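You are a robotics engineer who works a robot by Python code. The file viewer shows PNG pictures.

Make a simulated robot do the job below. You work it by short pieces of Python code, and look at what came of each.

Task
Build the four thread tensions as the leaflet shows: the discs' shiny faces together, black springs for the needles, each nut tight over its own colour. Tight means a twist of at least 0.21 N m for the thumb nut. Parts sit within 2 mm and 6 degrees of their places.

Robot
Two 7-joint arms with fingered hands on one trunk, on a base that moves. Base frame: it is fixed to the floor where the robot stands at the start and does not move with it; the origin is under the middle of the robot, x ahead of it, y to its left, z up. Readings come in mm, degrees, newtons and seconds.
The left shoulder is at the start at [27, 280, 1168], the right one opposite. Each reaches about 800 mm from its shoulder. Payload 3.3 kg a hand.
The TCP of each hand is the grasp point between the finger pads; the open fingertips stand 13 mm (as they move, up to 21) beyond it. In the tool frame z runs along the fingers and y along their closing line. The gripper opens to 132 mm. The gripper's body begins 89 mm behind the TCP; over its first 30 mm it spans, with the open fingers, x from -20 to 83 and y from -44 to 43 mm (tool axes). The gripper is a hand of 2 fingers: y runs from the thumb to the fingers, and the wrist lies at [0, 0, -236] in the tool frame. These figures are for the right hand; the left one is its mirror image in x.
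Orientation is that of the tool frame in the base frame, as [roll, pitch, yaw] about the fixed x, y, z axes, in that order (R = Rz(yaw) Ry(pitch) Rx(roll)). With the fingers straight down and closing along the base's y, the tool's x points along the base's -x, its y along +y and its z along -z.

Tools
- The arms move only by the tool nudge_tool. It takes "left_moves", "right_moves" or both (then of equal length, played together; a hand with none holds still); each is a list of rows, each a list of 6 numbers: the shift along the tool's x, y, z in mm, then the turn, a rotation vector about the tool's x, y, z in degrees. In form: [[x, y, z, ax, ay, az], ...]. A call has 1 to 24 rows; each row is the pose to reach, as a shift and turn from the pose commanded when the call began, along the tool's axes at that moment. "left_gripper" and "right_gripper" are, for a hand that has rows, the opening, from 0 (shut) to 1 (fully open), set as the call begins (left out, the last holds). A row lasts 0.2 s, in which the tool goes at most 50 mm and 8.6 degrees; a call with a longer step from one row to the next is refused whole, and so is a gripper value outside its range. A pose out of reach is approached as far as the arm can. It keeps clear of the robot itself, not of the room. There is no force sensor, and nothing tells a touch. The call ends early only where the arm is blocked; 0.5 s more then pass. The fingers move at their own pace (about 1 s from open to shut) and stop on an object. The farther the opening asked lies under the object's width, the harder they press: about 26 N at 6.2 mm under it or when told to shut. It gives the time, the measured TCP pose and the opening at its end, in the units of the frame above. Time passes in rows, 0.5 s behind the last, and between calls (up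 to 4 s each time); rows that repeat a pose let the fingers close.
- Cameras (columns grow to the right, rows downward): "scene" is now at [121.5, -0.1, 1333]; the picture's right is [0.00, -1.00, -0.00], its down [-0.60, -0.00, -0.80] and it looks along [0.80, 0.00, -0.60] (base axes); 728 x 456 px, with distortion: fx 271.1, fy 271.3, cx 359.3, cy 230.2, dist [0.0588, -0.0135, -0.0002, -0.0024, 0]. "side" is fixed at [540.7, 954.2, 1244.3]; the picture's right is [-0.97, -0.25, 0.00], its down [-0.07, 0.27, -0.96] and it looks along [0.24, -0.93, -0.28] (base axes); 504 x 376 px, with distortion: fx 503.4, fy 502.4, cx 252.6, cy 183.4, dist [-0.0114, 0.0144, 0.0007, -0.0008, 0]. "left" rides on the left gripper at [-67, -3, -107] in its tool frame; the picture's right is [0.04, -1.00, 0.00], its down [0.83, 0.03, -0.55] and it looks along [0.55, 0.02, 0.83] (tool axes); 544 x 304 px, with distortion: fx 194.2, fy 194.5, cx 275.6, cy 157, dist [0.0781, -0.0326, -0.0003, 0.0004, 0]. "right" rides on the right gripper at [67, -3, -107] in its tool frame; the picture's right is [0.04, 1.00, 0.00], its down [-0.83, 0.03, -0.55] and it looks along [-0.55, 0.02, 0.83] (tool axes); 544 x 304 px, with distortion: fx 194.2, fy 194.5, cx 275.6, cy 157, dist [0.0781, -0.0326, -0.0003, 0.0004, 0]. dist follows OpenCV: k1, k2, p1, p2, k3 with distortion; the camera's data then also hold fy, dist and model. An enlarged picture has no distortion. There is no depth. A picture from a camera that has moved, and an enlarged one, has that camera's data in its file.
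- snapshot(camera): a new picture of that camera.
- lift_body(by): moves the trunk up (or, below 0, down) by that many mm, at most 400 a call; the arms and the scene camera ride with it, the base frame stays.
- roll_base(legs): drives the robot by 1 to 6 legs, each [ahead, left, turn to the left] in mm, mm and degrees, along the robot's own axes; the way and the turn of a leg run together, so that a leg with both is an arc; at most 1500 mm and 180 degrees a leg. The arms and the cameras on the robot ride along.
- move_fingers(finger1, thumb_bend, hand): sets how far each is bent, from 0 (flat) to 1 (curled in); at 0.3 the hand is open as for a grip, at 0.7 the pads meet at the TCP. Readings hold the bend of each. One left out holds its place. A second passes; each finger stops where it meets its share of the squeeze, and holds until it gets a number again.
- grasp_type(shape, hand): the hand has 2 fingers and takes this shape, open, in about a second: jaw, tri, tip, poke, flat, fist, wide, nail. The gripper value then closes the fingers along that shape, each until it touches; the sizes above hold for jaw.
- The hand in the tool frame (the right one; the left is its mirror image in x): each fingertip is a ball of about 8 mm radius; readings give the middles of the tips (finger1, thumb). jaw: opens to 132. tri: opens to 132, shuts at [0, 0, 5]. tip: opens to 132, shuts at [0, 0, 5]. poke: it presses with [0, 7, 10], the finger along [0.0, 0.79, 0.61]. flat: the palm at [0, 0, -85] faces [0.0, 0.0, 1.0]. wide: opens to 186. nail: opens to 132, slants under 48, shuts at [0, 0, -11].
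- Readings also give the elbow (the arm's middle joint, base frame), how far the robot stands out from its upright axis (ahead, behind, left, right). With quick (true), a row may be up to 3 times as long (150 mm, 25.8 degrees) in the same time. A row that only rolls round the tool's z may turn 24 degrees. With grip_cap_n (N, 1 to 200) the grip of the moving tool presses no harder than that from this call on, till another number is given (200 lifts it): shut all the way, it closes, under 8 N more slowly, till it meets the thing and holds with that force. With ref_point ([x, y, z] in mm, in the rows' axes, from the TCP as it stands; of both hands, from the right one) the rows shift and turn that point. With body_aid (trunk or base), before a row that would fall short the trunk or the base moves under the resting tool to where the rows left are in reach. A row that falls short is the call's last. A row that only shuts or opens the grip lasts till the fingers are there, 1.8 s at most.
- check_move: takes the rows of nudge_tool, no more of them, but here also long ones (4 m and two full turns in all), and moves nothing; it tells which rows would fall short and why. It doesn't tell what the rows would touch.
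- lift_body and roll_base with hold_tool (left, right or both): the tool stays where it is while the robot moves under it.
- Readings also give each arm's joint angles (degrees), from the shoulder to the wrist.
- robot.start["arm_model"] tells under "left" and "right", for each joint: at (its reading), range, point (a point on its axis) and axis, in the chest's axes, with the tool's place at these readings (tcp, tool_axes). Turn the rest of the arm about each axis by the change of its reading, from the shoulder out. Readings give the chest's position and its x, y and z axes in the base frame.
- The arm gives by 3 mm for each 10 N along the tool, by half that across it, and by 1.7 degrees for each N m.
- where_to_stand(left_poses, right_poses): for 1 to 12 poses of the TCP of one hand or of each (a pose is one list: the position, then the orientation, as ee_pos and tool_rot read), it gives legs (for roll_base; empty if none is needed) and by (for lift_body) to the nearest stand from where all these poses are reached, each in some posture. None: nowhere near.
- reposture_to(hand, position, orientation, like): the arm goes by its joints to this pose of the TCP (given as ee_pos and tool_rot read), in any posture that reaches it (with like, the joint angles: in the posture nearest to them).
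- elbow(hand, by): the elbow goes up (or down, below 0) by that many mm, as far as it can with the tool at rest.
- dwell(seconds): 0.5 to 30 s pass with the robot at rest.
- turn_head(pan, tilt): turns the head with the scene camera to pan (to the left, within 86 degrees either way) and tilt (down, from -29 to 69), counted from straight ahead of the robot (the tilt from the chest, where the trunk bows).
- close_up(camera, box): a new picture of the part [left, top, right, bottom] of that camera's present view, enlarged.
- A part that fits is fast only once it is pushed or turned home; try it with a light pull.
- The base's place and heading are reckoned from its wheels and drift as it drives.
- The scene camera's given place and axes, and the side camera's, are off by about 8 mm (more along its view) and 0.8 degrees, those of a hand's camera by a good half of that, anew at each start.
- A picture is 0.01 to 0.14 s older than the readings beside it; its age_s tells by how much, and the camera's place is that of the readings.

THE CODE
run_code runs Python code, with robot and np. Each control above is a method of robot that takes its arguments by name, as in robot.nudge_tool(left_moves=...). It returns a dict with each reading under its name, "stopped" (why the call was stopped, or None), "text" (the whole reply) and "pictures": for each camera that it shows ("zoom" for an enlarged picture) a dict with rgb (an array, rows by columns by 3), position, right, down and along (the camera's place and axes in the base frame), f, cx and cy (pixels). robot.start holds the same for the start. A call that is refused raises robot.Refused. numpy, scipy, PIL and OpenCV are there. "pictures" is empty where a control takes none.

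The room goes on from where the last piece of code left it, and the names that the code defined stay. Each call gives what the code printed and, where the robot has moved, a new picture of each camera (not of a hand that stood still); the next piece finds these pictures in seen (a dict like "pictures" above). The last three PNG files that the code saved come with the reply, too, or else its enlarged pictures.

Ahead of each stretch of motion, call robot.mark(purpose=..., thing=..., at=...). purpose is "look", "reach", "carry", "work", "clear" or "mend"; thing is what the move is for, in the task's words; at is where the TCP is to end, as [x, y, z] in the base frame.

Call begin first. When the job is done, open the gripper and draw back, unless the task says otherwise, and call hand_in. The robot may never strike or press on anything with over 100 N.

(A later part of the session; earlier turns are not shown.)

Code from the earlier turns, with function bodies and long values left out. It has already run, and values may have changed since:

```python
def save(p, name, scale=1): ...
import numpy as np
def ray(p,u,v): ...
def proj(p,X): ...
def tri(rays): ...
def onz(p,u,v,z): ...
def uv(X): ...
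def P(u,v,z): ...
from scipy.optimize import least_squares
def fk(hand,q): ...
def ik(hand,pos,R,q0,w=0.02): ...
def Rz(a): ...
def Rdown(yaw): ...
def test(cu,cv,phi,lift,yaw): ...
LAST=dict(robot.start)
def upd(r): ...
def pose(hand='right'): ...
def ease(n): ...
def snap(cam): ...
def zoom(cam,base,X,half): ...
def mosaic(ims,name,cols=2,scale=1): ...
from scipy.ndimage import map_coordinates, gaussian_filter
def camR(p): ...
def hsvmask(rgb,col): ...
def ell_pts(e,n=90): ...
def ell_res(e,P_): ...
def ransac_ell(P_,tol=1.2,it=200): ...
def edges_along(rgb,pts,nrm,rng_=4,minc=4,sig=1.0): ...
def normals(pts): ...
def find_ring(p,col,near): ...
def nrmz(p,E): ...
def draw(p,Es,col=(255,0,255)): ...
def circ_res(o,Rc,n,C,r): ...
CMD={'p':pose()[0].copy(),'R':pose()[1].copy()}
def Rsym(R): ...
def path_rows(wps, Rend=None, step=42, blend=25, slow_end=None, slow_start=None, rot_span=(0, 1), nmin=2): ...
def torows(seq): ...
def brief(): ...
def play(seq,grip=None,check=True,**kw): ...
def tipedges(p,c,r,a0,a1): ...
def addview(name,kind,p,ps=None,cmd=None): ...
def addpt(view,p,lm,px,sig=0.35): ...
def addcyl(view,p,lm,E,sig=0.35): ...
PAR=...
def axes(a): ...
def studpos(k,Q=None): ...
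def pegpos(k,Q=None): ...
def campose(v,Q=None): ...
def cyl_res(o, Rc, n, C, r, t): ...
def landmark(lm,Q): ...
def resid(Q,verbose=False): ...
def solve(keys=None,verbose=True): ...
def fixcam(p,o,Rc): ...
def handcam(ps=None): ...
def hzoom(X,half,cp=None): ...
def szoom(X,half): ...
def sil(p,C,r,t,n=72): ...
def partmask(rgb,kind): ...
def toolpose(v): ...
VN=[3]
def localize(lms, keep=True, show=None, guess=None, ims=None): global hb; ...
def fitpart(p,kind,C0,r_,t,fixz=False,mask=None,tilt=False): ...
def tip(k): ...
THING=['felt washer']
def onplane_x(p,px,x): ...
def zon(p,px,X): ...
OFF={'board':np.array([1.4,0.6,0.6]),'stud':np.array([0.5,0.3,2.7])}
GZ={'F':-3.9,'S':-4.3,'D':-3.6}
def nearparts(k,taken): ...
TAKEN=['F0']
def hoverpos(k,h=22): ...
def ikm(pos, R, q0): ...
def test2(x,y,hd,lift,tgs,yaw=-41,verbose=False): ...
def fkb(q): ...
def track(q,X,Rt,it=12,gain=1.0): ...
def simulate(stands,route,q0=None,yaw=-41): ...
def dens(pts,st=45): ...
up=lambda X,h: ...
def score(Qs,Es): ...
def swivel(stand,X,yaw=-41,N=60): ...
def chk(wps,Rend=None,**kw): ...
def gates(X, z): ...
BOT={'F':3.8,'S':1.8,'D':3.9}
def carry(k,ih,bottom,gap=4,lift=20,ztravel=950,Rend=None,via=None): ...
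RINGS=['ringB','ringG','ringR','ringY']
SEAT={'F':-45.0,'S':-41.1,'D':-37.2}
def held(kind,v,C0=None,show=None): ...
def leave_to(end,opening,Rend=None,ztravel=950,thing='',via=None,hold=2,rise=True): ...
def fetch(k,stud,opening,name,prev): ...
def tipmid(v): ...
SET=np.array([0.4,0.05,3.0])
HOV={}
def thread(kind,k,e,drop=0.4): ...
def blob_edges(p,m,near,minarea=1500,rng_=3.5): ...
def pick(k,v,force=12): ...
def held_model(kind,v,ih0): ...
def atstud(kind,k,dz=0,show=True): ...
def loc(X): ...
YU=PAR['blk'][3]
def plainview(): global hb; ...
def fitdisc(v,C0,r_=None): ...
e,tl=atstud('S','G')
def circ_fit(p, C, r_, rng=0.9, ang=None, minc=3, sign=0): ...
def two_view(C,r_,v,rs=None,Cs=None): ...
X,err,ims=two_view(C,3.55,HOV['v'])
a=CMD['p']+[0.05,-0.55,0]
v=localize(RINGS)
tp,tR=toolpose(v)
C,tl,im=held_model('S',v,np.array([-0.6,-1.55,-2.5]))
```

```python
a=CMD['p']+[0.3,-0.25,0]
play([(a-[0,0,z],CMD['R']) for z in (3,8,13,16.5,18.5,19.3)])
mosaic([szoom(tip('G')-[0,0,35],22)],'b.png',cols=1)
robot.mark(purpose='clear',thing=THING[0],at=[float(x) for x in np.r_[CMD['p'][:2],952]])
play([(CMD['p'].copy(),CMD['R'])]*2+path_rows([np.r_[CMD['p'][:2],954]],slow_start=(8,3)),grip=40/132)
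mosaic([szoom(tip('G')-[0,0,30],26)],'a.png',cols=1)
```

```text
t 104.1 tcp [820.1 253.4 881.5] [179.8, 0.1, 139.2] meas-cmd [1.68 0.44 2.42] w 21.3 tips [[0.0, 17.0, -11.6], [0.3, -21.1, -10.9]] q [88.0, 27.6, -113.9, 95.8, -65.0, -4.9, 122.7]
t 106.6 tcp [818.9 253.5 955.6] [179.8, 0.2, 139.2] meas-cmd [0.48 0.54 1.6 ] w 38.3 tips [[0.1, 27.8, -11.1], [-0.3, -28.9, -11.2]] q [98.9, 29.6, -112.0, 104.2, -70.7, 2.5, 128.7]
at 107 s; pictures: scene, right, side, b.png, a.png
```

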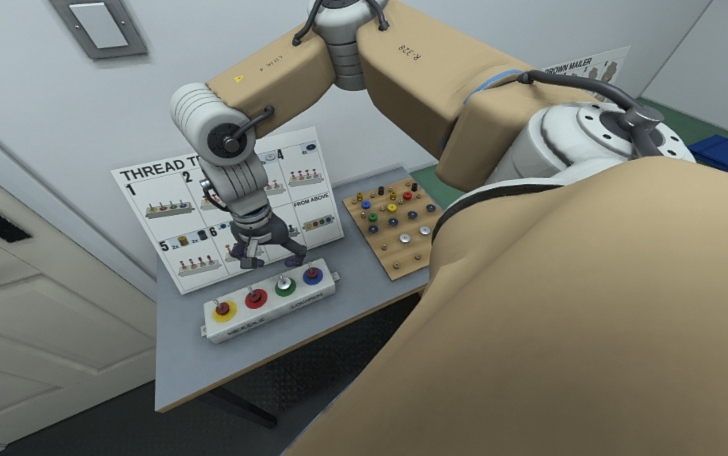

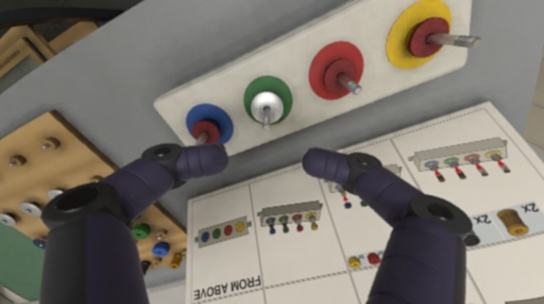

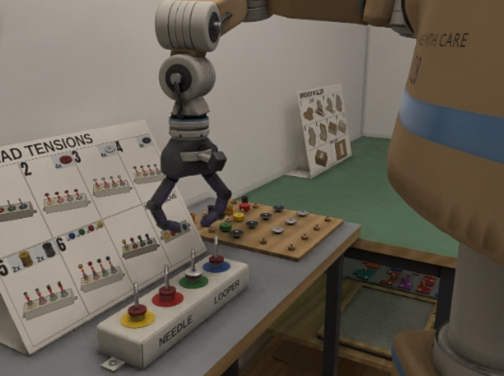

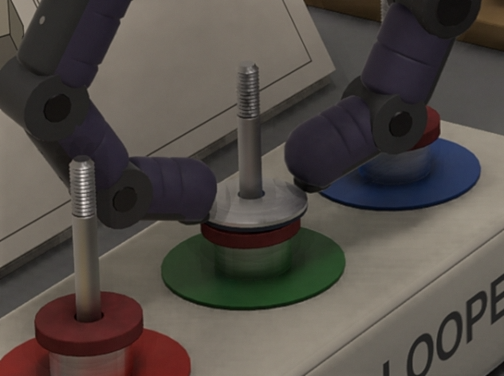

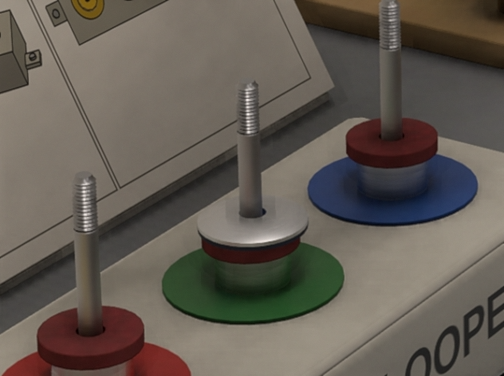

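```python
THING[0]='lower disc, shiny face up'
robot.mark(purpose='reach',thing=THING[0],at=[float(x) for x in hoverpos('S1')])
r=upd(robot.grasp_type(shape='jaw',hand='right'))
def leave_to(end,opening,Rend=None,ztravel=950,thing='',via=None,hold=2,rise=True):
    a=np.r_[CMD['p'][:2],ztravel]; g=gates(end,ztravel) if via is None else via
    u,v=axes(PAR['blk'][3]); m=g+(end-g)*min(0.6,95/np.linalg.norm((end-g)[:2])); m[2]=end[2]+26; m+=v*max(0,(tip('B')-m)@v-12)*0.6
    w=[a] if rise else []; bl=[14] if rise else []
    if (a-tip('B'))@u>30: w.append(np.r_[tip('B')[:2]-u[:2]*20,ztravel]); bl.append(30)
    seq=[(CMD['p'].copy(),CMD['R'])]*hold+path_rows(w+[g,m,end+[0,0,14],end],Rend,blend=bl+[40,45,25],slow_start=(9,2),slow_end=(8,0),rot_span=(0.2,0.85),step=46)
    robot.mark(purpose='reach',thing=thing,at=[float(x) for x in end])
    return play(seq,grip=None if opening is None else opening/132)
def pick(k,v,force=6):
    goal=pegpos(k)+[0,0,GZ[k[0]]]; d=goal-tipmid(v); d[:2]*=0.75; a=CMD['p']+[d[0],d[1],0]
    robot.mark(purpose='reach',thing=THING[0],at=[float(x) for x in CMD['p']+d])
    play([(a+[0,0,d[2]*s],CMD['R']) for s in (0.25,0.55,0.82,1)])
    v=localize(nearparts(k,TAKEN),guess=PAR['v_'+v][:3])
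    # the part itself, as it lies, in the tool's axes
    C0,r_,t=landmark('part'+k,PAR); x,E,fr,sd_=fitpart(hzoom(C0,22,campose(v)),k[0],C0,r_,0.01,fixz=True); tp,tR=toolpose(v)
    e=tipmid(v)-np.r_[x[:2],goal[2]]; et=CMD['R'].T@e; print('tips - goal, tool axes',et,'part shift',x[:2]-C0[:2],fr)
    if abs(et[0])>1.2 or abs(et[1])>2.2 or et[2]>0.6 or et[2]<-1.1:
        play([(CMD['p']-0.8*e,CMD['R'])])
    play([(CMD['p'],CMD['R'])],grip=0,grip_cap_n=force); TAKEN.append(k)
    C,tl,im=held(k[0],plainview()); v='h%d'%(VN[0]-1); tp,tR=toolpose(v); HOV['v']=v; HOV['ih']=tR.T@(C-tp)
    return HOV['ih'],tl,im
def fetch(k,stud,opening,prev=None,**kw):
    leave_to(hoverpos(k),opening,thing=THING[0],**kw)
    ims=[szoom(tip(prev)-[0,0,30],28)] if prev else []
    v=localize(nearparts(k,TAKEN)); e=tipmid(v)-(pegpos(k)+[0,0,GZ[k[0]]]); print('hover',e); assert np.hypot(e[0],e[1])<4
    OFF['board']=0.5*OFF['board']+0.5*(toolpose(v)[0]-CMD['p'])
    ih,tl,im=pick(k,v); mosaic(ims+[im],'b.png',scale=0.7)
    assert abs(tl).max()<4 and 21<LAST['right_width']<30
    carry(stud,ih,ih[2]+BOT[k[0]])
    return atstud(k[0],stud)
e,tl=fetch('S1','Y',45,hold=0,rise=False)
```

```text
t 110.8 tcp [745.3 -80.7 866.3] [179.8, 0.1, 139.2] meas-cmd [ 1.7  -0.61 -0.63] w 45.1 tips [[0.2, 29.9, 5.2], [0.2, -31.7, 4.2]] q [90.1, 87.5, -123.2, 103.5, -56.8, -7.4, 68.9]
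h42 corr [-0.02  1.25  0.47  0.12 -0.03 -0.1 ] partS1:81/81 0.06 partS3:51/100 0.06 partD0:37/68 0.03 partD1:73/73 0.06 partD2:82/82 0.06 partD3:79/79 0.02
hover [ 0.4  -0.75 20.53]
t 111.9 tcp [744.3 -80.3 846.1] [179.7, -0.1, 139.0] meas-cmd [ 1.   -0.77 -0.31] w 45.1 tips [[0.2, 29.9, 5.2], [0.2, -31.7, 4.2]] q [86.3, 84.8, -125.0, 101.1, -51.1, -7.2, 68.9]
h43 corr [ 0.67  2.05  1.16 -0.05  0.03  0.11] partS1:88/88 0.05 partS2:47/96 0.06 partS3:0/74 -1.00 partD0:41/81 0.05 partD1:85/85 0.05 partD2:72/72 0.05 partD3:32/62 0.06
tips - goal, tool axes [ 0.4   0.41 -1.02] part shift [0.07 0.01] 1.0
t 113.4 tcp [744.3 -80.2 846.4] [179.7, -0.1, 139.0] meas-cmd [ 1.   -0.67 -0.01] w 25.6 tips [[0.6, 18.5, 5.0], [-0.5, -22.0, 5.0]] q [86.3, 84.9, -125.0, 101.1, -51.2, -7.3, 68.9]
held: in tool [-0.77 -1.47  5.71] tilt [-1.03  0.16] n 63 63 rms 0.02
t 117.9 tcp [857.  379.4 932.8] [179.6, 0.1, 139.2] meas-cmd [ 2.6  -0.43  1.35] w 25.2 tips [[0.6, 18.5, 5.0], [0.3, -21.3, 4.4]] q [92.4, 2.4, -112.4, 66.1, -69.8, 10.4, 120.4]
h45 corr [-1.98  0.65  0.6  -0.07  0.04 -0.02] ringB:46/70 0.03 ringG:50/86 0.03 ringR:52/80 0.06 ringY:51/78 0.06
held: in tool [-0.74 -1.15  5.89] tilt [-0.63 -1.11] n 72 72 rms 0.02
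part - stud tip [0.45 0.45 4.77] true - cmd [0.62 0.22 1.95]
at 118 s; pictures: scene, right, side, b.png, a.png
```

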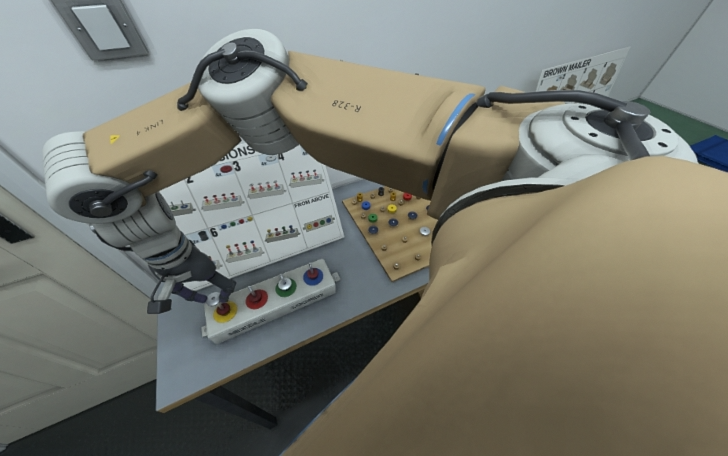

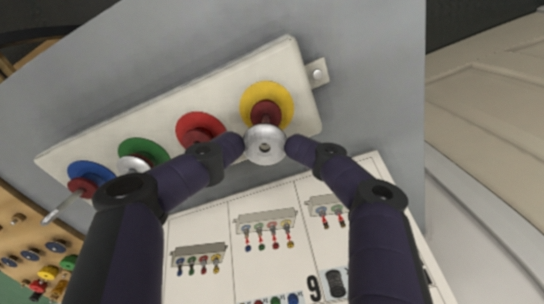

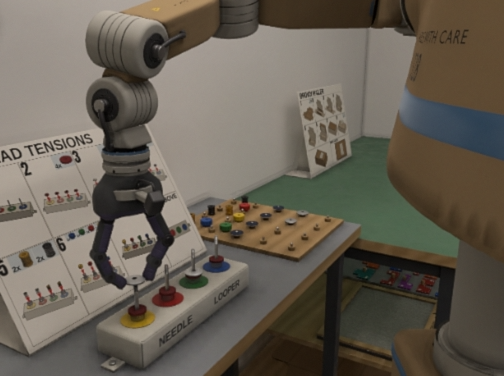

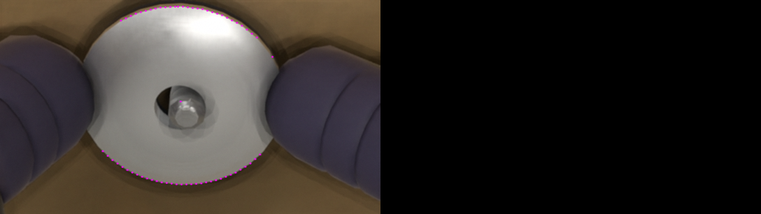

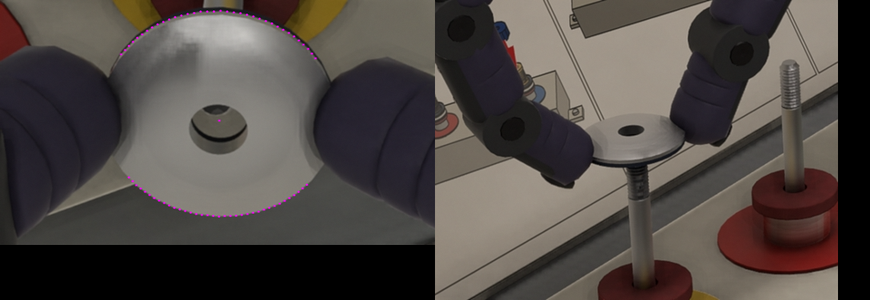

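```python
def studshift(k):
    # where the stud's shank really lies in the side picture, against the model (mm to the picture's right)
    p=szoom(tip(k)-[0,0,20],20); im=gaussian_filter(p['rgb'].astype(float),(1.5,0.7,0)); out=[]
    d=tip(k)-p['position']; rt=np.cross(d,[0,0,1]); rt/=np.linalg.norm(rt)
    for z in np.arange(17,27,1.):
        q=proj(p,[tip(k)-[0,0,z]+s*3*rt for s in (-1,1)]); n=np.array([[1.,0],[1,0]]); E,ok=edges_along(p['rgb'],q,n,3,1.0,0.7)
        if ok.all(): out.append((E-q)[:,0]*np.linalg.norm(d)/p['f'])
    return np.median(out,0) if out else None, rt
for k in 'BGRY': print(k,studshift(k))
X,err,ims=two_view(tip('Y')+e+[0,0,1.9],3.55,HOV['v']); print(X-tip('Y'),err); mosaic(ims,'a.png',scale=1.0)
```

```text
B (array([-0.1 , -0.11]), array([-0.95, -0.32,  0.  ]))
G (array([-0.01, -0.15]), array([-0.93, -0.36,  0.  ]))
R (array([-0.01, -0.17]), array([-0.91, -0.41,  0.  ]))
Y (array([-0.09, -0.4 ]), array([-0.88, -0.47,  0.  ]))
[1.01 0.01 5.96] 0.23395646633255066
at 118 s; pictures: a.png
```

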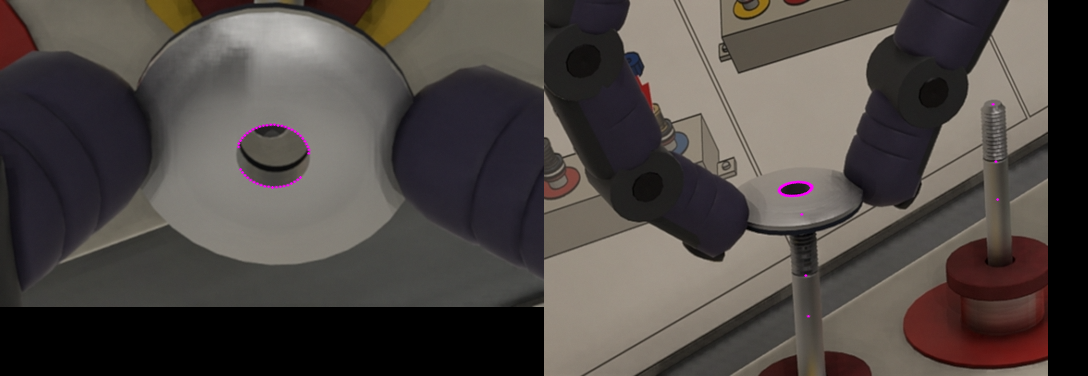

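```python
PAR['v_sd0'][:3]+=0.15*np.array([-0.9,-0.42,0])
HOLE={'S':1.9,'D':-0.6}
def bias(kind,k,e):
    if kind=='S': X,err,ims=two_view(tip(k)+e+[0,0,1.9],3.55,HOV['v']); b=X-tip(k)-[0,0,1.9]-e
    else: X,err,ims=two_view(tip(k)+e,PAR['ddisc'][0],HOV['v']); b=X-tip(k)-e
    print('two views - one view',b,'miss %.2f'%err); HOV['b']=b; HOV['ims']=ims; return b,err
def stage(kind,k,e,under,settle=0.0,gain=0.85,step=3.2):
    es=e-settle*(HOV['off']-SET); a=CMD['p']-gain*np.array([es[0],es[1],0]); D=e[2]-BOT[kind]-under
    n=max(2,int(np.ceil((D-0.5)/step))); zs=np.r_[0.5,0.5+(D-0.5)*ease(n)]
    play([(a-[0,0,z],CMD['R']) for z in zs])
    ih0=HOV['ih'].copy(); e2,tl=atstud(kind,k,dz=under,show=False); e2=e2+HOV['b']; print('   ->',e2,'underside %.1f'%(e2[2]-BOT[kind]))
    return e2,tl
def thread2(kind,k,e,drop):
    robot.mark(purpose='carry',thing=THING[0],at=[float(x) for x in CMD['p']+[0,0,SEAT[kind]-e[2]+BOT[kind]]])
    for under,settle,gain in ((-5.5,0.6,1.0),(-16.5,0,0.85)):
        e,tl=stage(kind,k,e,under,settle,gain)
        assert abs(e[2]-BOT[kind]-under)<1.6 and np.hypot(e[0],e[1])<1.2 and abs(tl).max()<5, 'stop and look'
    e,tl=stage(kind,k,e,SEAT[kind]+drop,step=4.5)
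    mosaic([hzoom(tip(k)+e,20,campose(HOV['v'])),szoom(tip(k)+[0,0,-30],24)],'a.png',scale=0.8)
b,err=bias('S','Y',e); assert np.linalg.norm(b)<1.5
thread2('S','Y',e+b,2.0)
```

```text
two views - one view [ 0.47 -0.44 -0.67] miss 0.08
t 119.0 tcp [855.1 378.9 925.5] [179.7, 0.0, 139.2] meas-cmd [ 1.49 -1.02  1.64] w 23.9 tips [[-0.1, 19.2, 4.5], [0.3, -21.3, 4.4]] q [91.5, 2.2, -112.7, 65.7, -69.3, 9.9, 120.2]
h46 corr [-1.19  0.48  1.74 -0.05  0.01 -0.06] ringB:51/74 0.03 ringG:48/80 0.04 ringR:58/90 0.06 ringY:56/85 0.06
held: in tool [-0.64 -0.47  5.97] tilt [ 0.74 -0.5 ] n 70 71 rms 0.03
part - stud tip [-0.3   0.36 -1.47] true - cmd [ 0.3  -0.54  3.38]
   -> [ 0.17 -0.08 -2.15] underside -4.1
t 120.3 tcp [856.3 381.1 913.2] [179.7, 0.1, 139.2] meas-cmd [2.83 1.11 1.7 ] w 23.6 tips [[-0.1, 19.2, 4.5], [0.3, -21.3, 4.4]] q [90.0, 1.8, -113.2, 64.4, -68.4, 9.2, 119.7]
h47 corr [-2.49 -1.36  2.25 -0.06  0.03 -0.05] ringB:37/64 0.04 ringG:46/78 0.03 ringR:54/86 0.05 ringY:54/82 0.05
held: in tool [-0.61 -0.42  5.94] tilt [ 0.76 -0.56] n 69 72 rms 0.02
part - stud tip [ -0.38   0.77 -13.23] true - cmd [ 0.34 -0.24  3.95]
   -> [  0.08   0.33 -13.9 ] underside -15.9
t 122.0 tcp [854.3 380.4 890.3] [179.9, 0.1, 139.1] meas-cmd [0.9 0.7 2. ] w 23.6 tips [[-0.1, 19.2, 4.5], [0.3, -21.3, 4.4]] q [89.1, 0.5, -117.4, 63.2, -64.3, 10.4, 120.6]
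h48 corr [-0.76 -0.33  1.18  0.07 -0.03  0.  ] ringB:41/67 0.03 ringG:55/87 0.03 ringR:53/90 0.04 ringY:52/82 0.06
held: in tool [-0.85 -0.43  5.94] tilt [ 0.87 -1.38] n 62 64 rms 0.02
part - stud tip [ -0.49   0.92 -37.2 ] true - cmd [0.14 0.36 3.18]
   -> [ -0.02   0.49 -37.87] underside -39.9
at 122 s; pictures: scene, right, side, a.png
```

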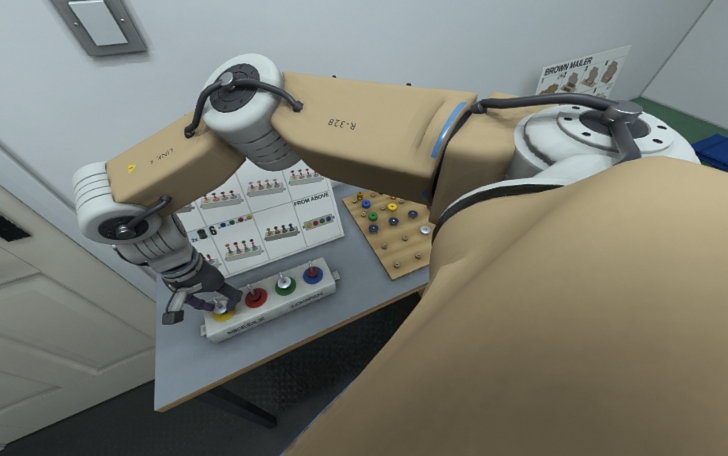

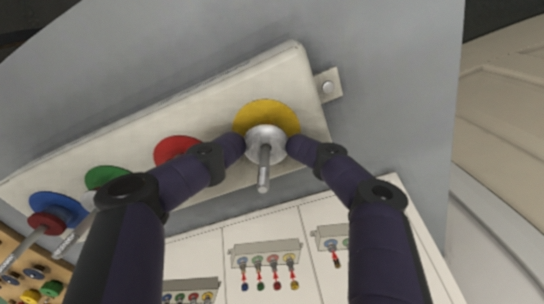

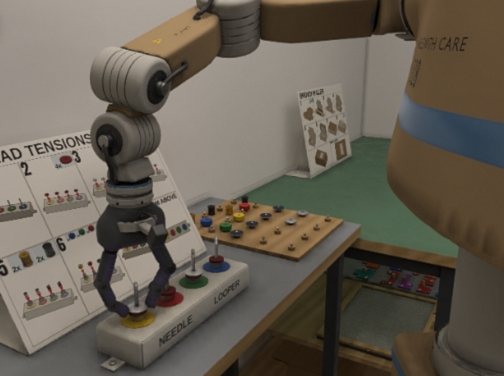

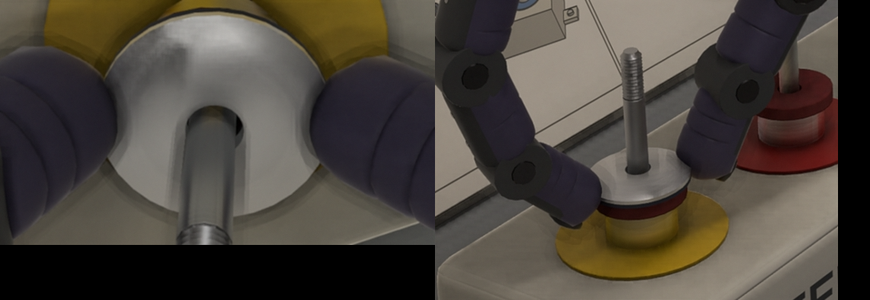

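```python
e,tl=fetch('S2','R',45,prev='Y'); b,err=bias('S','R',e)
```

```text
t 127.5 tcp [ 727.3 -143.3  868.2] [179.7, 0.0, 139.2] meas-cmd [ 1.99 -0.4   0.53] w 45.1 tips [[-0.1, 30.9, 5.1], [0.0, -30.6, 3.8]] q [88.3, 94.8, -120.6, 95.5, -57.1, -2.7, 55.0]
h49 corr [ 0.06  0.54 -0.14  0.05  0.07 -0.04] partS2:85/85 0.04 partS3:0/70 -1.00 partD0:74/74 0.03 partD1:35/68 0.04 partD2:72/72 0.04 partD3:77/77 0.02
hover [ 0.68 -0.96 21.82]
t 128.6 tcp [ 725.9 -140.9  844.6] [179.8, 0.0, 139.2] meas-cmd [ 1.1   1.28 -1.25] w 45.1 tips [[-0.1, 30.9, 5.1], [0.0, -30.6, 3.8]] q [84.8, 91.6, -124.1, 93.5, -50.1, -2.0, 56.2]
h50 corr [ 0.54  0.49  1.99  0.09  0.04 -0.08] partS2:89/89 0.06 partS3:59/111 0.08 partD0:80/80 0.02 partD1:49/94 0.03 partD2:86/86 0.06 partD3:76/76 0.03
tips - goal, tool axes [ 1.26  0.94 -0.35] part shift [0.05 0.02] 1.0
t 129.1 tcp [ 726.1 -142.9  844.6] [179.8, -0.1, 139.2] meas-cmd [ 1.03  0.5  -0.97] w 45.1 tips [[-0.1, 30.9, 5.1], [0.0, -30.6, 3.8]] q [84.7, 91.6, -124.2, 93.2, -49.8, -1.7, 55.9]
t 130.6 tcp [ 725.9 -143.2  844.5] [179.7, 0.1, 139.1] meas-cmd [ 0.83  0.2  -1.07] w 25.0 tips [[0.1, 18.6, 4.6], [0.2, -20.6, 3.6]] q [84.7, 91.6, -124.2, 93.2, -49.9, -1.8, 56.0]
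held: in tool [-0.5  -1.07  4.25] tilt [-0.97 -0.33] n 66 67 rms 0.02
t 134.5 tcp [836.  318.5 932.6] [179.8, 0.1, 139.2] meas-cmd [-0.29  2.4   2.61] w 24.7 tips [[0.1, 18.6, 4.6], [0.2, -20.6, 3.6]] q [95.3, 15.8, -113.4, 87.4, -67.9, 5.4, 126.8]
h52 corr [-0.09 -0.22  0.22 -0.02  0.01 -0.06] ringB:51/88 0.03 ringG:44/77 0.04 ringR:66/74 0.04 ringY:55/87 0.05
held: in tool [-0.34 -0.65  4.31] tilt [-0.37 -1.5 ] n 71 72 rms 0.03
part - stud tip [-0.6   2.55  5.77] true - cmd [-0.38  2.18  2.83]
two views - one view [ 0.29 -0.27 -0.16] miss 0.11
at 134 s; pictures: scene, right, side, b.png, a.png
```

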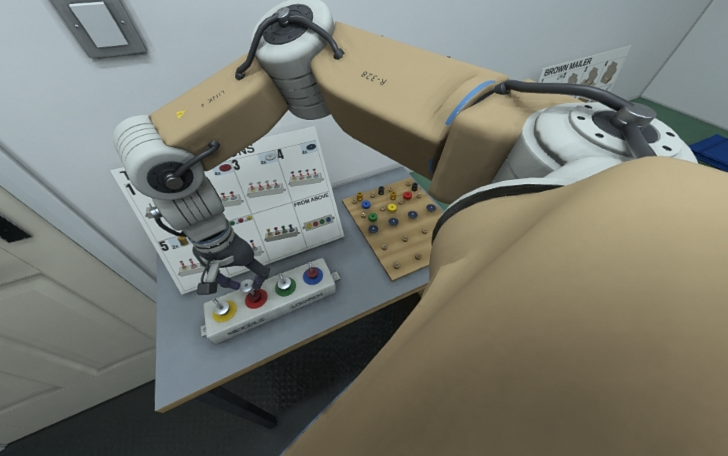

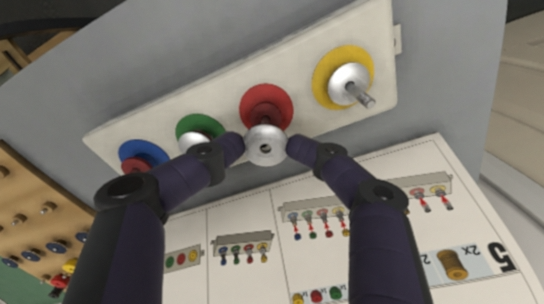

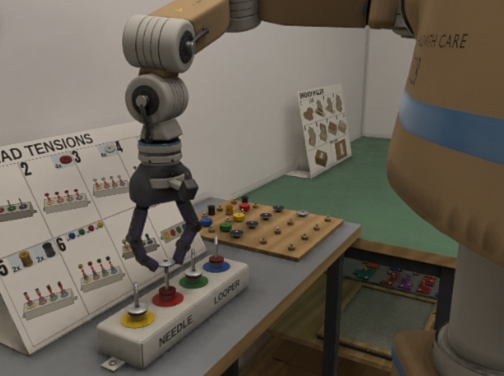

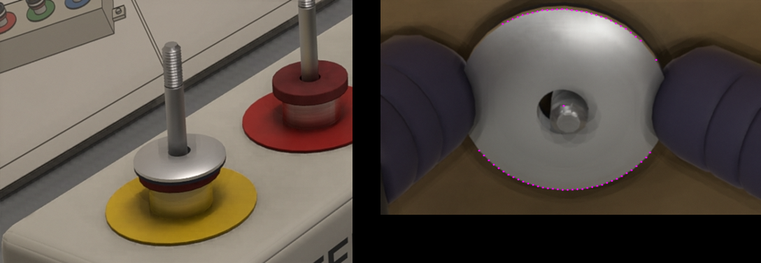

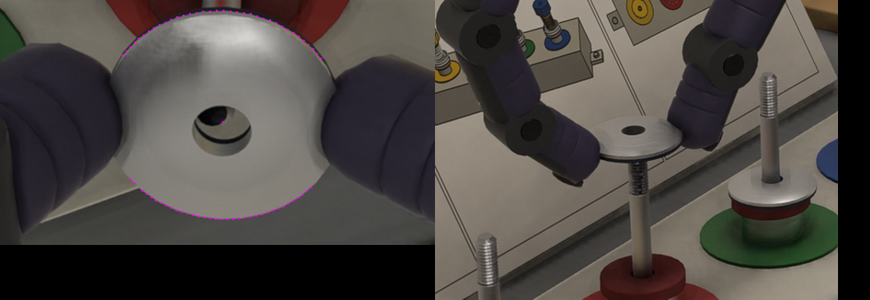

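```python
e,tl=atstud('S','R',show=False); brief()
def align(kind,k,e):
    # too far off to thread in one go: close in above the tip and measure again
    while np.hypot(*(e+HOV['b'])[:2])>1.1:
        eb=e+HOV['b']; es=eb-0.5*(HOV['off']-SET); gap=eb[2]-BOT[kind]
        play([(CMD['p']-[es[0],es[1],max(0,gap-2.2)],CMD['R'])]*2)
        e,tl=atstud(kind,k,show=False)
    return e
e=align('S','R',e); b,err=bias('S','R',e); print(e+b)
```

```text
h53 corr [-0.09 -0.22  0.22 -0.02  0.01 -0.06] ringB:51/88 0.03 ringG:45/84 0.04 ringR:66/74 0.04 ringY:55/87 0.06
held: in tool [-0.33 -0.65  4.3 ] tilt [-0.37 -1.49] n 71 72 rms 0.03
part - stud tip [-0.61  2.56  5.78] true - cmd [-0.38  2.18  2.83]
t 134.5 tcp [836.  318.5 932.6] [179.8, 0.1, 139.2] meas-cmd [-0.29  2.4   2.61] w 24.7 tips [[0.1, 18.6, 4.6], [0.2, -20.6, 3.6]] q [95.3, 15.8, -113.4, 87.4, -67.9, 5.4, 126.8]
t 135.7 tcp [835.8 315.5 930.2] [179.7, 0.2, 139.2] meas-cmd [-0.42  0.63  1.63] w 23.6 tips [[0.4, 19.6, 4.7], [0.7, -20.1, 4.0]] q [95.1, 16.4, -113.6, 87.6, -67.7, 5.1, 126.5]
h54 corr [ 0.75  0.32  0.82  0.01  0.01 -0.08] ringB:51/88 0.04 ringG:44/79 0.03 ringR:65/71 0.03 ringY:51/83 0.06
held: in tool [-0.26  0.09  4.42] tilt [ 0.71 -1.14] n 71 72 rms 0.02
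part - stud tip [0.46 0.71 3.86] true - cmd [0.33 0.94 2.44]
two views - one view [ 0.33 -0.3  -0.31] miss 0.02
[0.79 0.41 3.54]
at 136 s; pictures: scene, right, side, 637_zoom.png, 638_zoom.png, 639_zoom.png
```

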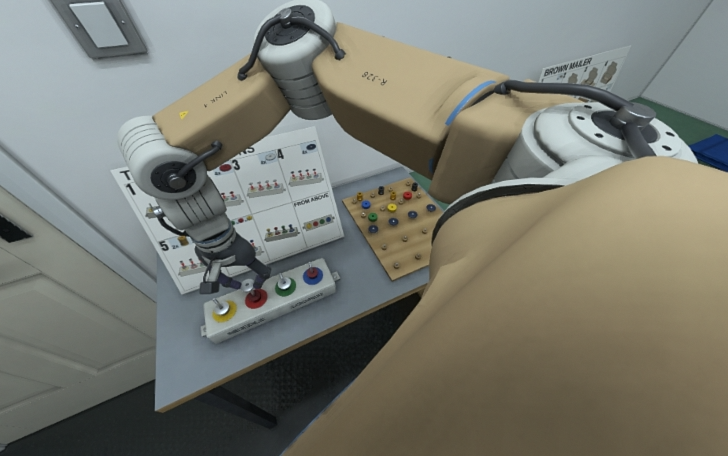

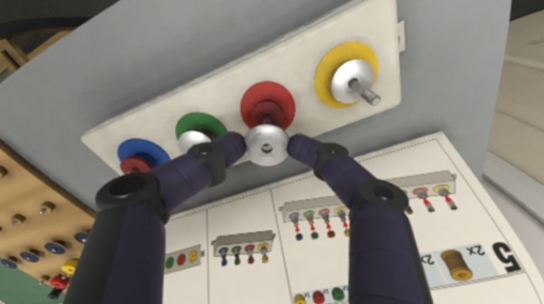

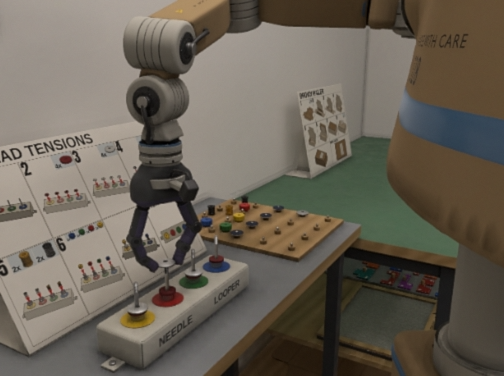

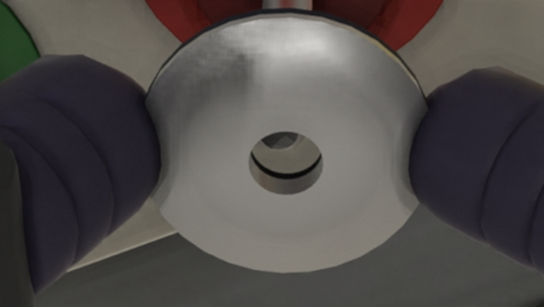

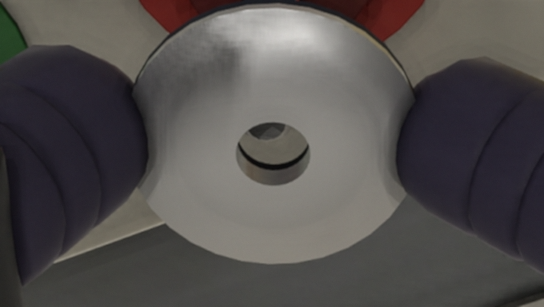

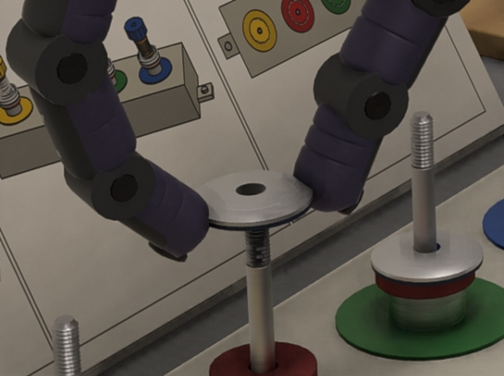

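```python
HOV['ih']=np.array([-0.26,0.09,4.42])
thread2('S','R',e+b,2.3)
```

```text
t 136.8 tcp [836.5 314.5 922.6] [179.8, 0.1, 139.0] meas-cmd [ 1.12 -0.5   1.07] w 23.1 tips [[0.4, 19.6, 4.7], [0.7, -20.1, 4.0]] q [94.1, 16.2, -113.8, 87.1, -67.1, 4.4, 126.2]
h55 corr [-0.41  0.5   1.57  0.02  0.    0.09] ringB:50/86 0.03 ringG:44/80 0.04 ringR:56/73 0.03 ringY:47/76 0.06
held: in tool [-0.33  0.08  4.47] tilt [ 0.79 -1.31] n 70 72 rms 0.02
part - stud tip [ 0.05 -0.15 -3.04] true - cmd [ 0.71 -0.    2.64]
   -> [ 0.38 -0.45 -3.35] underside -5.4
t 138.1 tcp [836.6 316.1 911.7] [179.7, 0.1, 139.2] meas-cmd [1.54 0.71 1.32] w 23.1 tips [[0.4, 19.6, 4.7], [0.7, -20.1, 4.0]] q [92.7, 15.8, -114.3, 86.1, -66.3, 3.4, 125.7]
h56 corr [-1.56 -0.57  1.51 -0.05  0.02 -0.03] ringB:48/81 0.03 ringG:47/77 0.03 ringR:61/73 0.05 ringY:50/79 0.07
held: in tool [-0.38  0.14  4.4 ] tilt [ 0.87 -2.02] n 70 72 rms 0.02
part - stud tip [ -0.92   0.37 -13.94] true - cmd [-0.02  0.14  2.82]
   -> [ -0.6    0.07 -14.25] underside -16.2
t 139.6 tcp [836.8 316.2 890.1] [179.7, 0.1, 139.2] meas-cmd [1.23 0.87 2.27] w 23.1 tips [[0.4, 19.6, 4.7], [0.7, -20.1, 4.0]] q [89.6, 14.9, -115.3, 83.3, -64.3, 1.9, 124.1]
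h57 corr [-1.3  -0.29  0.5  -0.04  0.02 -0.06] ringB:56/88 0.03 ringG:52/83 0.03 ringR:52/80 0.03 ringY:53/82 0.08
held: in tool [-0.32  0.12  4.42] tilt [ 0.87 -1.39] n 63 65 rms 0.02
part - stud tip [ -0.52   0.79 -36.56] true - cmd [-0.07  0.58  2.77]
   -> [ -0.19   0.49 -36.87] underside -38.9
at 140 s; pictures: scene, right, side, a.png
```

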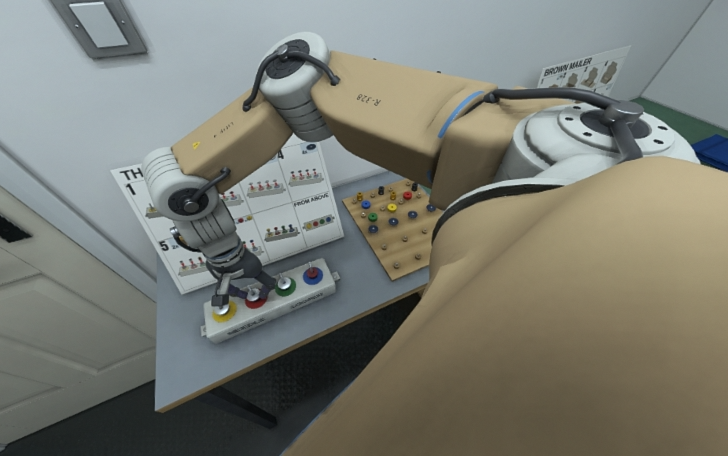

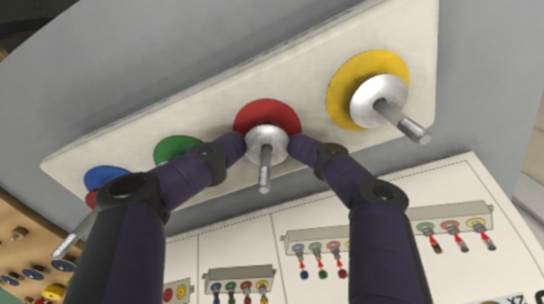

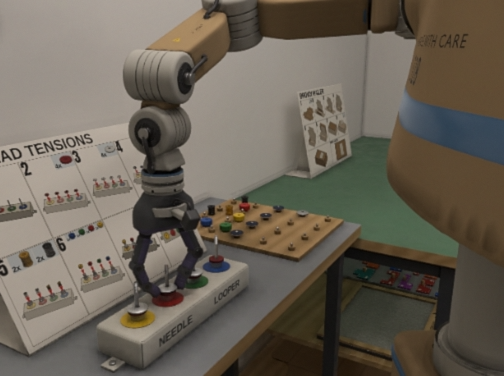

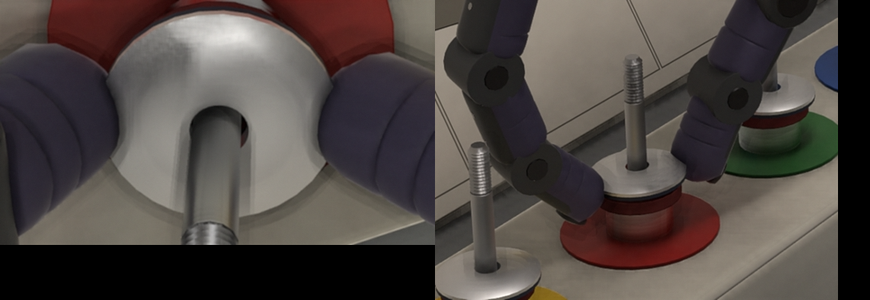

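```python
def thread2(kind,k,e,drop):
    robot.mark(purpose='carry',thing=THING[0],at=[float(x) for x in CMD['p']+[0,0,SEAT[kind]-e[2]+BOT[kind]]])
    for under,settle,gain in ((-5.5,0.6,0.9),(-16.5,0,0.55)):
        e,tl=stage(kind,k,e,under,settle,gain)
        assert abs(e[2]-BOT[kind]-under)<1.6 and np.hypot(e[0],e[1])<1.2 and abs(tl).max()<5, 'stop and look'
    e,tl=stage(kind,k,e,SEAT[kind]+drop,gain=0.55,step=4.5)
    mosaic([hzoom(tip(k)+e,20,campose(HOV['v'])),szoom(tip(k)+[0,0,-30],24)],'a.png',scale=0.8)
def atstud(kind,k,dz=0,show=True):
    v=localize(RINGS); C,tl,im=held_model(kind,v,HOV['ih']); tp,tR=toolpose(v); ih=tR.T@(C-tp)
    if abs(ih[1]-HOV['ih'][1])>0.3:
        HOV['ih'][1]=ih[1]; C,tl,im=held_model(kind,v,HOV['ih']); ih=tR.T@(C-tp)
    HOV['ih'][1]=ih[1]; e=C-tip(k); HOV['off']=tp-CMD['p']; HOV['v']=v; print('part - stud tip',e,'true - cmd',HOV['off'])
    if show: mosaic([im,szoom(tip(k)+[0,0,dz],28)],'a.png',scale=0.8)
    return e,tl
def carry(k,ih,bottom,gap=3.5,lift=20,ztravel=950,Rend=None,via=None):
    R=CMD['R'] if Rend is None else Rend
    end=tip(k)+[0,0,gap]-R@np.array([ih[0],0.4*ih[1],bottom])-SET
    a=CMD['p']+[0,0,lift]; top=np.r_[end[:2],max(ztravel,end[2]+12)]; g=gates(a,top[2]) if via is None else via
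    u,v=axes(PAR['blk'][3]); m=g+(a-g)*min(0.6,95/np.linalg.norm((a-g)[:2])); m[2]=a[2]+28; m+=v*max(0,(tip('B')-m)@v-12)*0.6
    w=[a,m,g]; bl=[14,45,40]
    if k!='B': w.append(np.r_[tip('B')[:2]-u[:2]*20,top[2]]); bl.append(30)
    robot.mark(purpose='carry',thing=THING[0],at=[float(x) for x in end])
    return play(path_rows(w+[top,end],Rend,blend=bl+[16],slow_start=(6,8),slow_end=(5,8),rot_span=(0.1,0.85)))
e,tl=fetch('S3','B',45,prev='R'); b,err=bias('S','B',e); print(e+b)
```

```text
t 145.3 tcp [ 707.4 -205.9  866.5] [179.7, 0.0, 139.1] meas-cmd [ 0.52 -0.3  -1.26] w 45.9 tips [[0.2, 31.0, 4.8], [-0.4, -31.0, 5.2]] q [92.5, 98.6, -124.7, 84.1, -57.2, 3.1, 41.5]
h58 corr [ 1.55  2.33  1.18  0.01  0.04 -0.03] partS3:86/86 0.03 partD1:74/74 0.03 partD2:35/65 0.03 partD3:66/66 0.05
hover [ 0.49  1.32 21.44]
t 146.3 tcp [ 708.3 -206.2  845.1] [179.6, -0.1, 139.2] meas-cmd [ 1.79  0.39 -1.22] w 45.9 tips [[0.2, 31.0, 4.8], [-0.4, -31.0, 5.2]] q [89.4, 94.5, -131.2, 81.3, -47.9, 6.1, 44.1]
h59 corr [ 0.77  1.59  1.55 -0.09  0.05 -0.07] partS3:81/81 0.05 partD1:81/81 0.04 partD2:43/83 0.03 partD3:86/86 0.03
tips - goal, tool axes [-0.24  0.59 -0.41] part shift [0.04 0.01] 1.0
t 147.8 tcp [ 708.3 -206.2  845.3] [179.6, 0.0, 139.2] meas-cmd [ 1.79  0.39 -1.02] w 25.7 tips [[-0.2, 20.2, 4.9], [0.4, -20.6, 3.9]] q [89.4, 94.6, -131.1, 81.4, -48.0, 6.0, 44.1]
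held: in tool [-0.07 -0.12  5.12] tilt [ 0.1  -0.11] n 65 65 rms 0.02
t 152.4 tcp [800.5 188.9 931.2] [179.6, 0.0, 139.2] meas-cmd [0.66 0.37 0.84] w 25.3 tips [[-0.2, 20.2, 4.9], [0.4, -20.6, 3.9]] q [94.5, 42.3, -112.2, 112.2, -70.6, -4.6, 123.6]
h61 corr [-0.47  0.5   0.79 -0.03  0.01 -0.05] ringB:55/87 0.03 ringG:50/80 0.04 ringR:55/71 0.05
held: in tool [-0.01  0.32  5.39] tilt [ 0.17 -1.88] n 71 72 rms 0.03
held: in tool [0.08 0.34 5.27] tilt [ 0.21 -1.45] n 71 72 rms 0.02
part - stud tip [-0.04  1.23  3.98] true - cmd [0.19 0.87 1.63]
two views - one view [ 0.19 -0.15 -0.09] miss 0.02
[0.14 1.08 3.89]
at 152 s; pictures: scene, right, side, b.png, a.png
```

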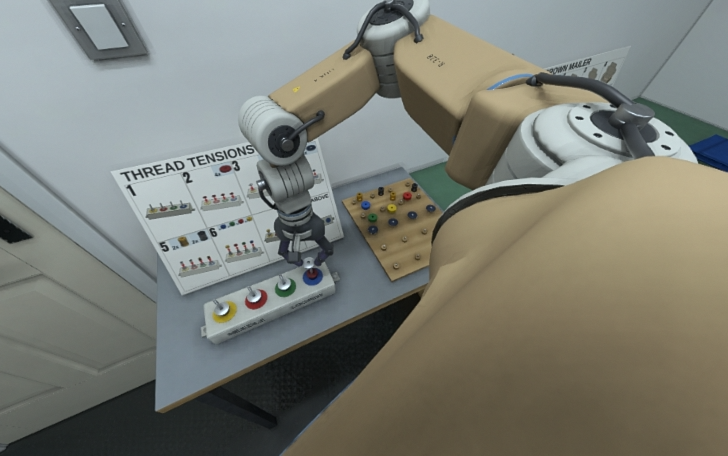

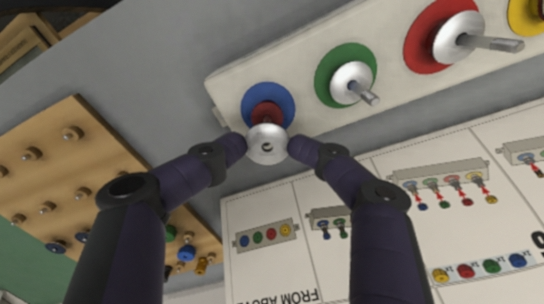

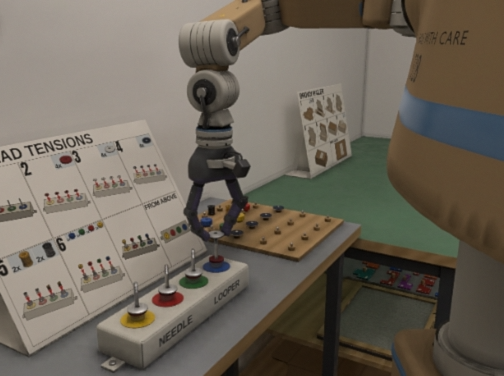

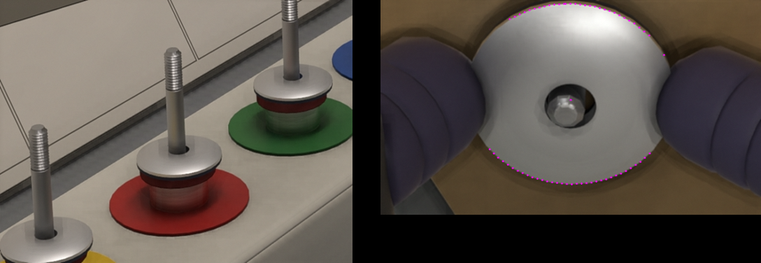

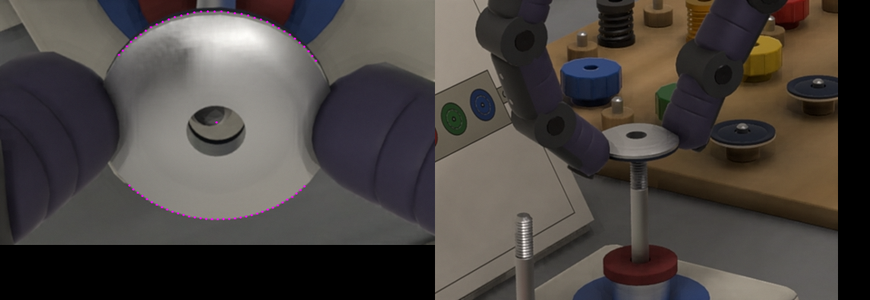

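```python
def align(kind,k,e,lim=1.0):
    while np.hypot(*(e+HOV['b'])[:2])>lim:
        eb=e+HOV['b']; es=eb-0.4*(HOV['off']-SET); gap=eb[2]-BOT[kind]
        play([(CMD['p']-[es[0],es[1],max(0,gap-2.0)],CMD['R'])]*2)
        e,tl=atstud(kind,k,show=False); lim=1.2
    return e
e=align('S','B',e)
thread2('S','B',e+HOV['b'],2.3)
```

```text
t 153.2 tcp [801.2 188.6 930.2] [179.7, 0.0, 139.1] meas-cmd [ 1.58  0.82 -0.16] w 25.3 tips [[-0.2, 20.2, 4.9], [0.4, -20.6, 3.9]] q [94.5, 42.4, -112.2, 112.1, -70.5, -4.7, 123.4]
h62 corr [-1.52 -0.44  1.68 -0.02 -0.    0.02] ringB:50/77 0.04 ringG:54/82 0.04 ringR:55/72 0.04
held: in tool [0.08 0.34 5.28] tilt [ 0.24 -1.46] n 72 72 rms 0.03
part - stud tip [-0.39 -0.02  3.86] true - cmd [0.07 0.38 1.52]
t 154.2 tcp [802.  189.  923.7] [179.9, 0.0, 139.1] meas-cmd [2.38 0.89 0.61] w 25.3 tips [[-0.2, 20.2, 4.9], [0.4, -20.6, 3.9]] q [93.4, 42.1, -112.5, 111.2, -69.8, -5.4, 122.8]
h63 corr [-1.53 -0.03  1.48  0.05 -0.04 -0.  ] ringB:53/82 0.04 ringG:53/83 0.03 ringR:58/75 0.04
held: in tool [0.1  0.34 5.25] tilt [ 0.31 -1.42] n 70 71 rms 0.02
part - stud tip [ 0.37  0.79 -2.81] true - cmd [0.85 0.86 2.09]
   -> [ 0.56  0.64 -2.9 ] underside -4.9
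t 155.6 tcp [800.4 189.  912.1] [179.9, 0.0, 139.1] meas-cmd [1.08 1.24 0.61] w 25.3 tips [[-0.2, 20.2, 4.9], [0.4, -20.6, 3.9]] q [91.7, 41.8, -112.9, 110.0, -68.6, -6.8, 121.8]
h64 corr [-0.29 -0.24  1.6   0.02 -0.03  0.03] ringB:54/84 0.04 ringG:50/74 0.04 ringR:56/70 0.04
held: in tool [0.12 0.34 5.21] tilt [ 0.3  -1.39] n 69 72 rms 0.02
part - stud tip [ -0.01   0.6  -14.25] true - cmd [0.8  1.   2.21]
   -> [  0.18   0.45 -14.34] underside -16.3
t 157.1 tcp [801.8 187.9 890.4] [179.8, 0.0, 139.1] meas-cmd [2.58 0.39 1.37] w 25.3 tips [[-0.2, 20.2, 4.9], [0.4, -20.6, 3.9]] q [88.3, 41.1, -113.6, 107.2, -66.1, -9.0, 119.6]
h65 corr [-1.5   0.39  1.11 -0.02 -0.01  0.01] ringB:53/89 0.04 ringG:53/71 0.04 ringR:43/55 0.04
held: in tool [0.13 0.35 5.19] tilt [ 0.3  -1.37] n 63 69 rms 0.03
part - stud tip [  0.18   0.14 -36.42] true - cmd [1.08 0.78 2.49]
   -> [  0.37  -0.01 -36.51] underside -38.5
at 157 s; pictures: scene, right, side, a.png
```

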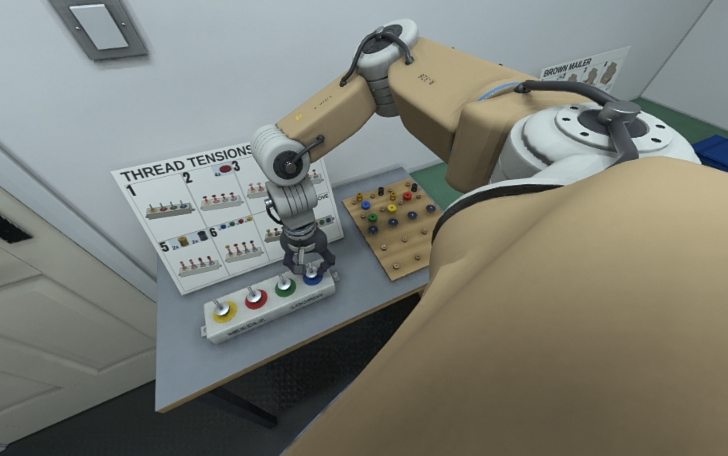

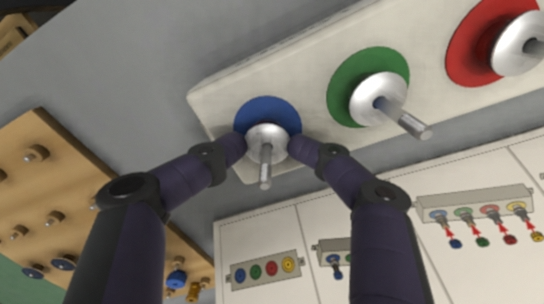

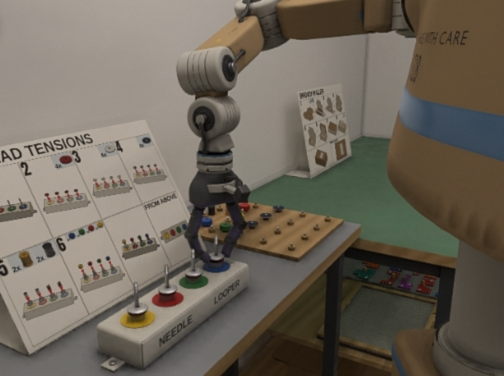

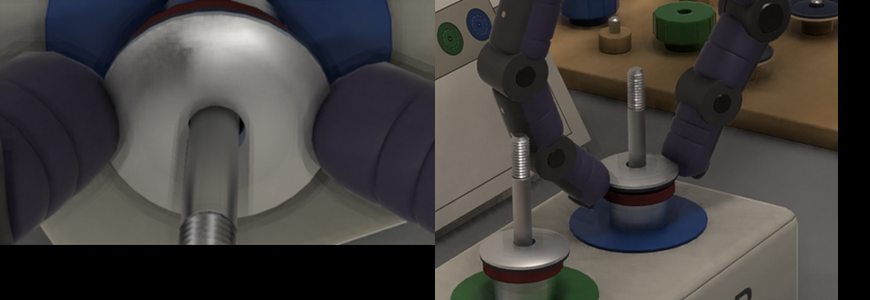

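```python
THING[0]='upper disc, shiny face down'; GZ['D']=-3.4; BOT['D']=3.9; OFF['board']=np.array([1.7,1.0,0.4])
leave_to(hoverpos('D0'),45,Rend=Rdown(YU),thing=THING[0])
v=localize(nearparts('D0',TAKEN),show='b.png'); print('hover',tipmid(v)-(pegpos('D0')+[0,0,GZ['D']]))
db=snap('side'); ZA=szoom(np.array([880,-130,845.]),62)
cpv=campose(v); ZH=hzoom(np.array([890,-90,845.]),70,cpv)
mosaic([szoom((tip('G')+tip('B'))/2-[0,0,25],50),ZA],'c.png'); mosaic([ZH],'a.png',cols=1,scale=2)
```

```text
t 160.7 tcp [824.3 -35.4 868. ] [-180.0, 0.1, 164.3] meas-cmd [-0.5  -0.38 -0.04] w 45.7 tips [[0.1, 31.2, 5.3], [-0.1, -30.8, 4.7]] q [89.7, 69.6, -122.6, 90.3, -56.6, -0.5, 50.6]
h66 corr [ 0.65 -0.06  0.49 -0.08  0.05 -0.07] partD0:68/68 0.05 partD1:44/58 0.05 partD2:67/68 0.05
hover [-1.26 -1.54 22.05]
at 161 s; pictures: scene, right, side, b.png, c.png, a.png
```

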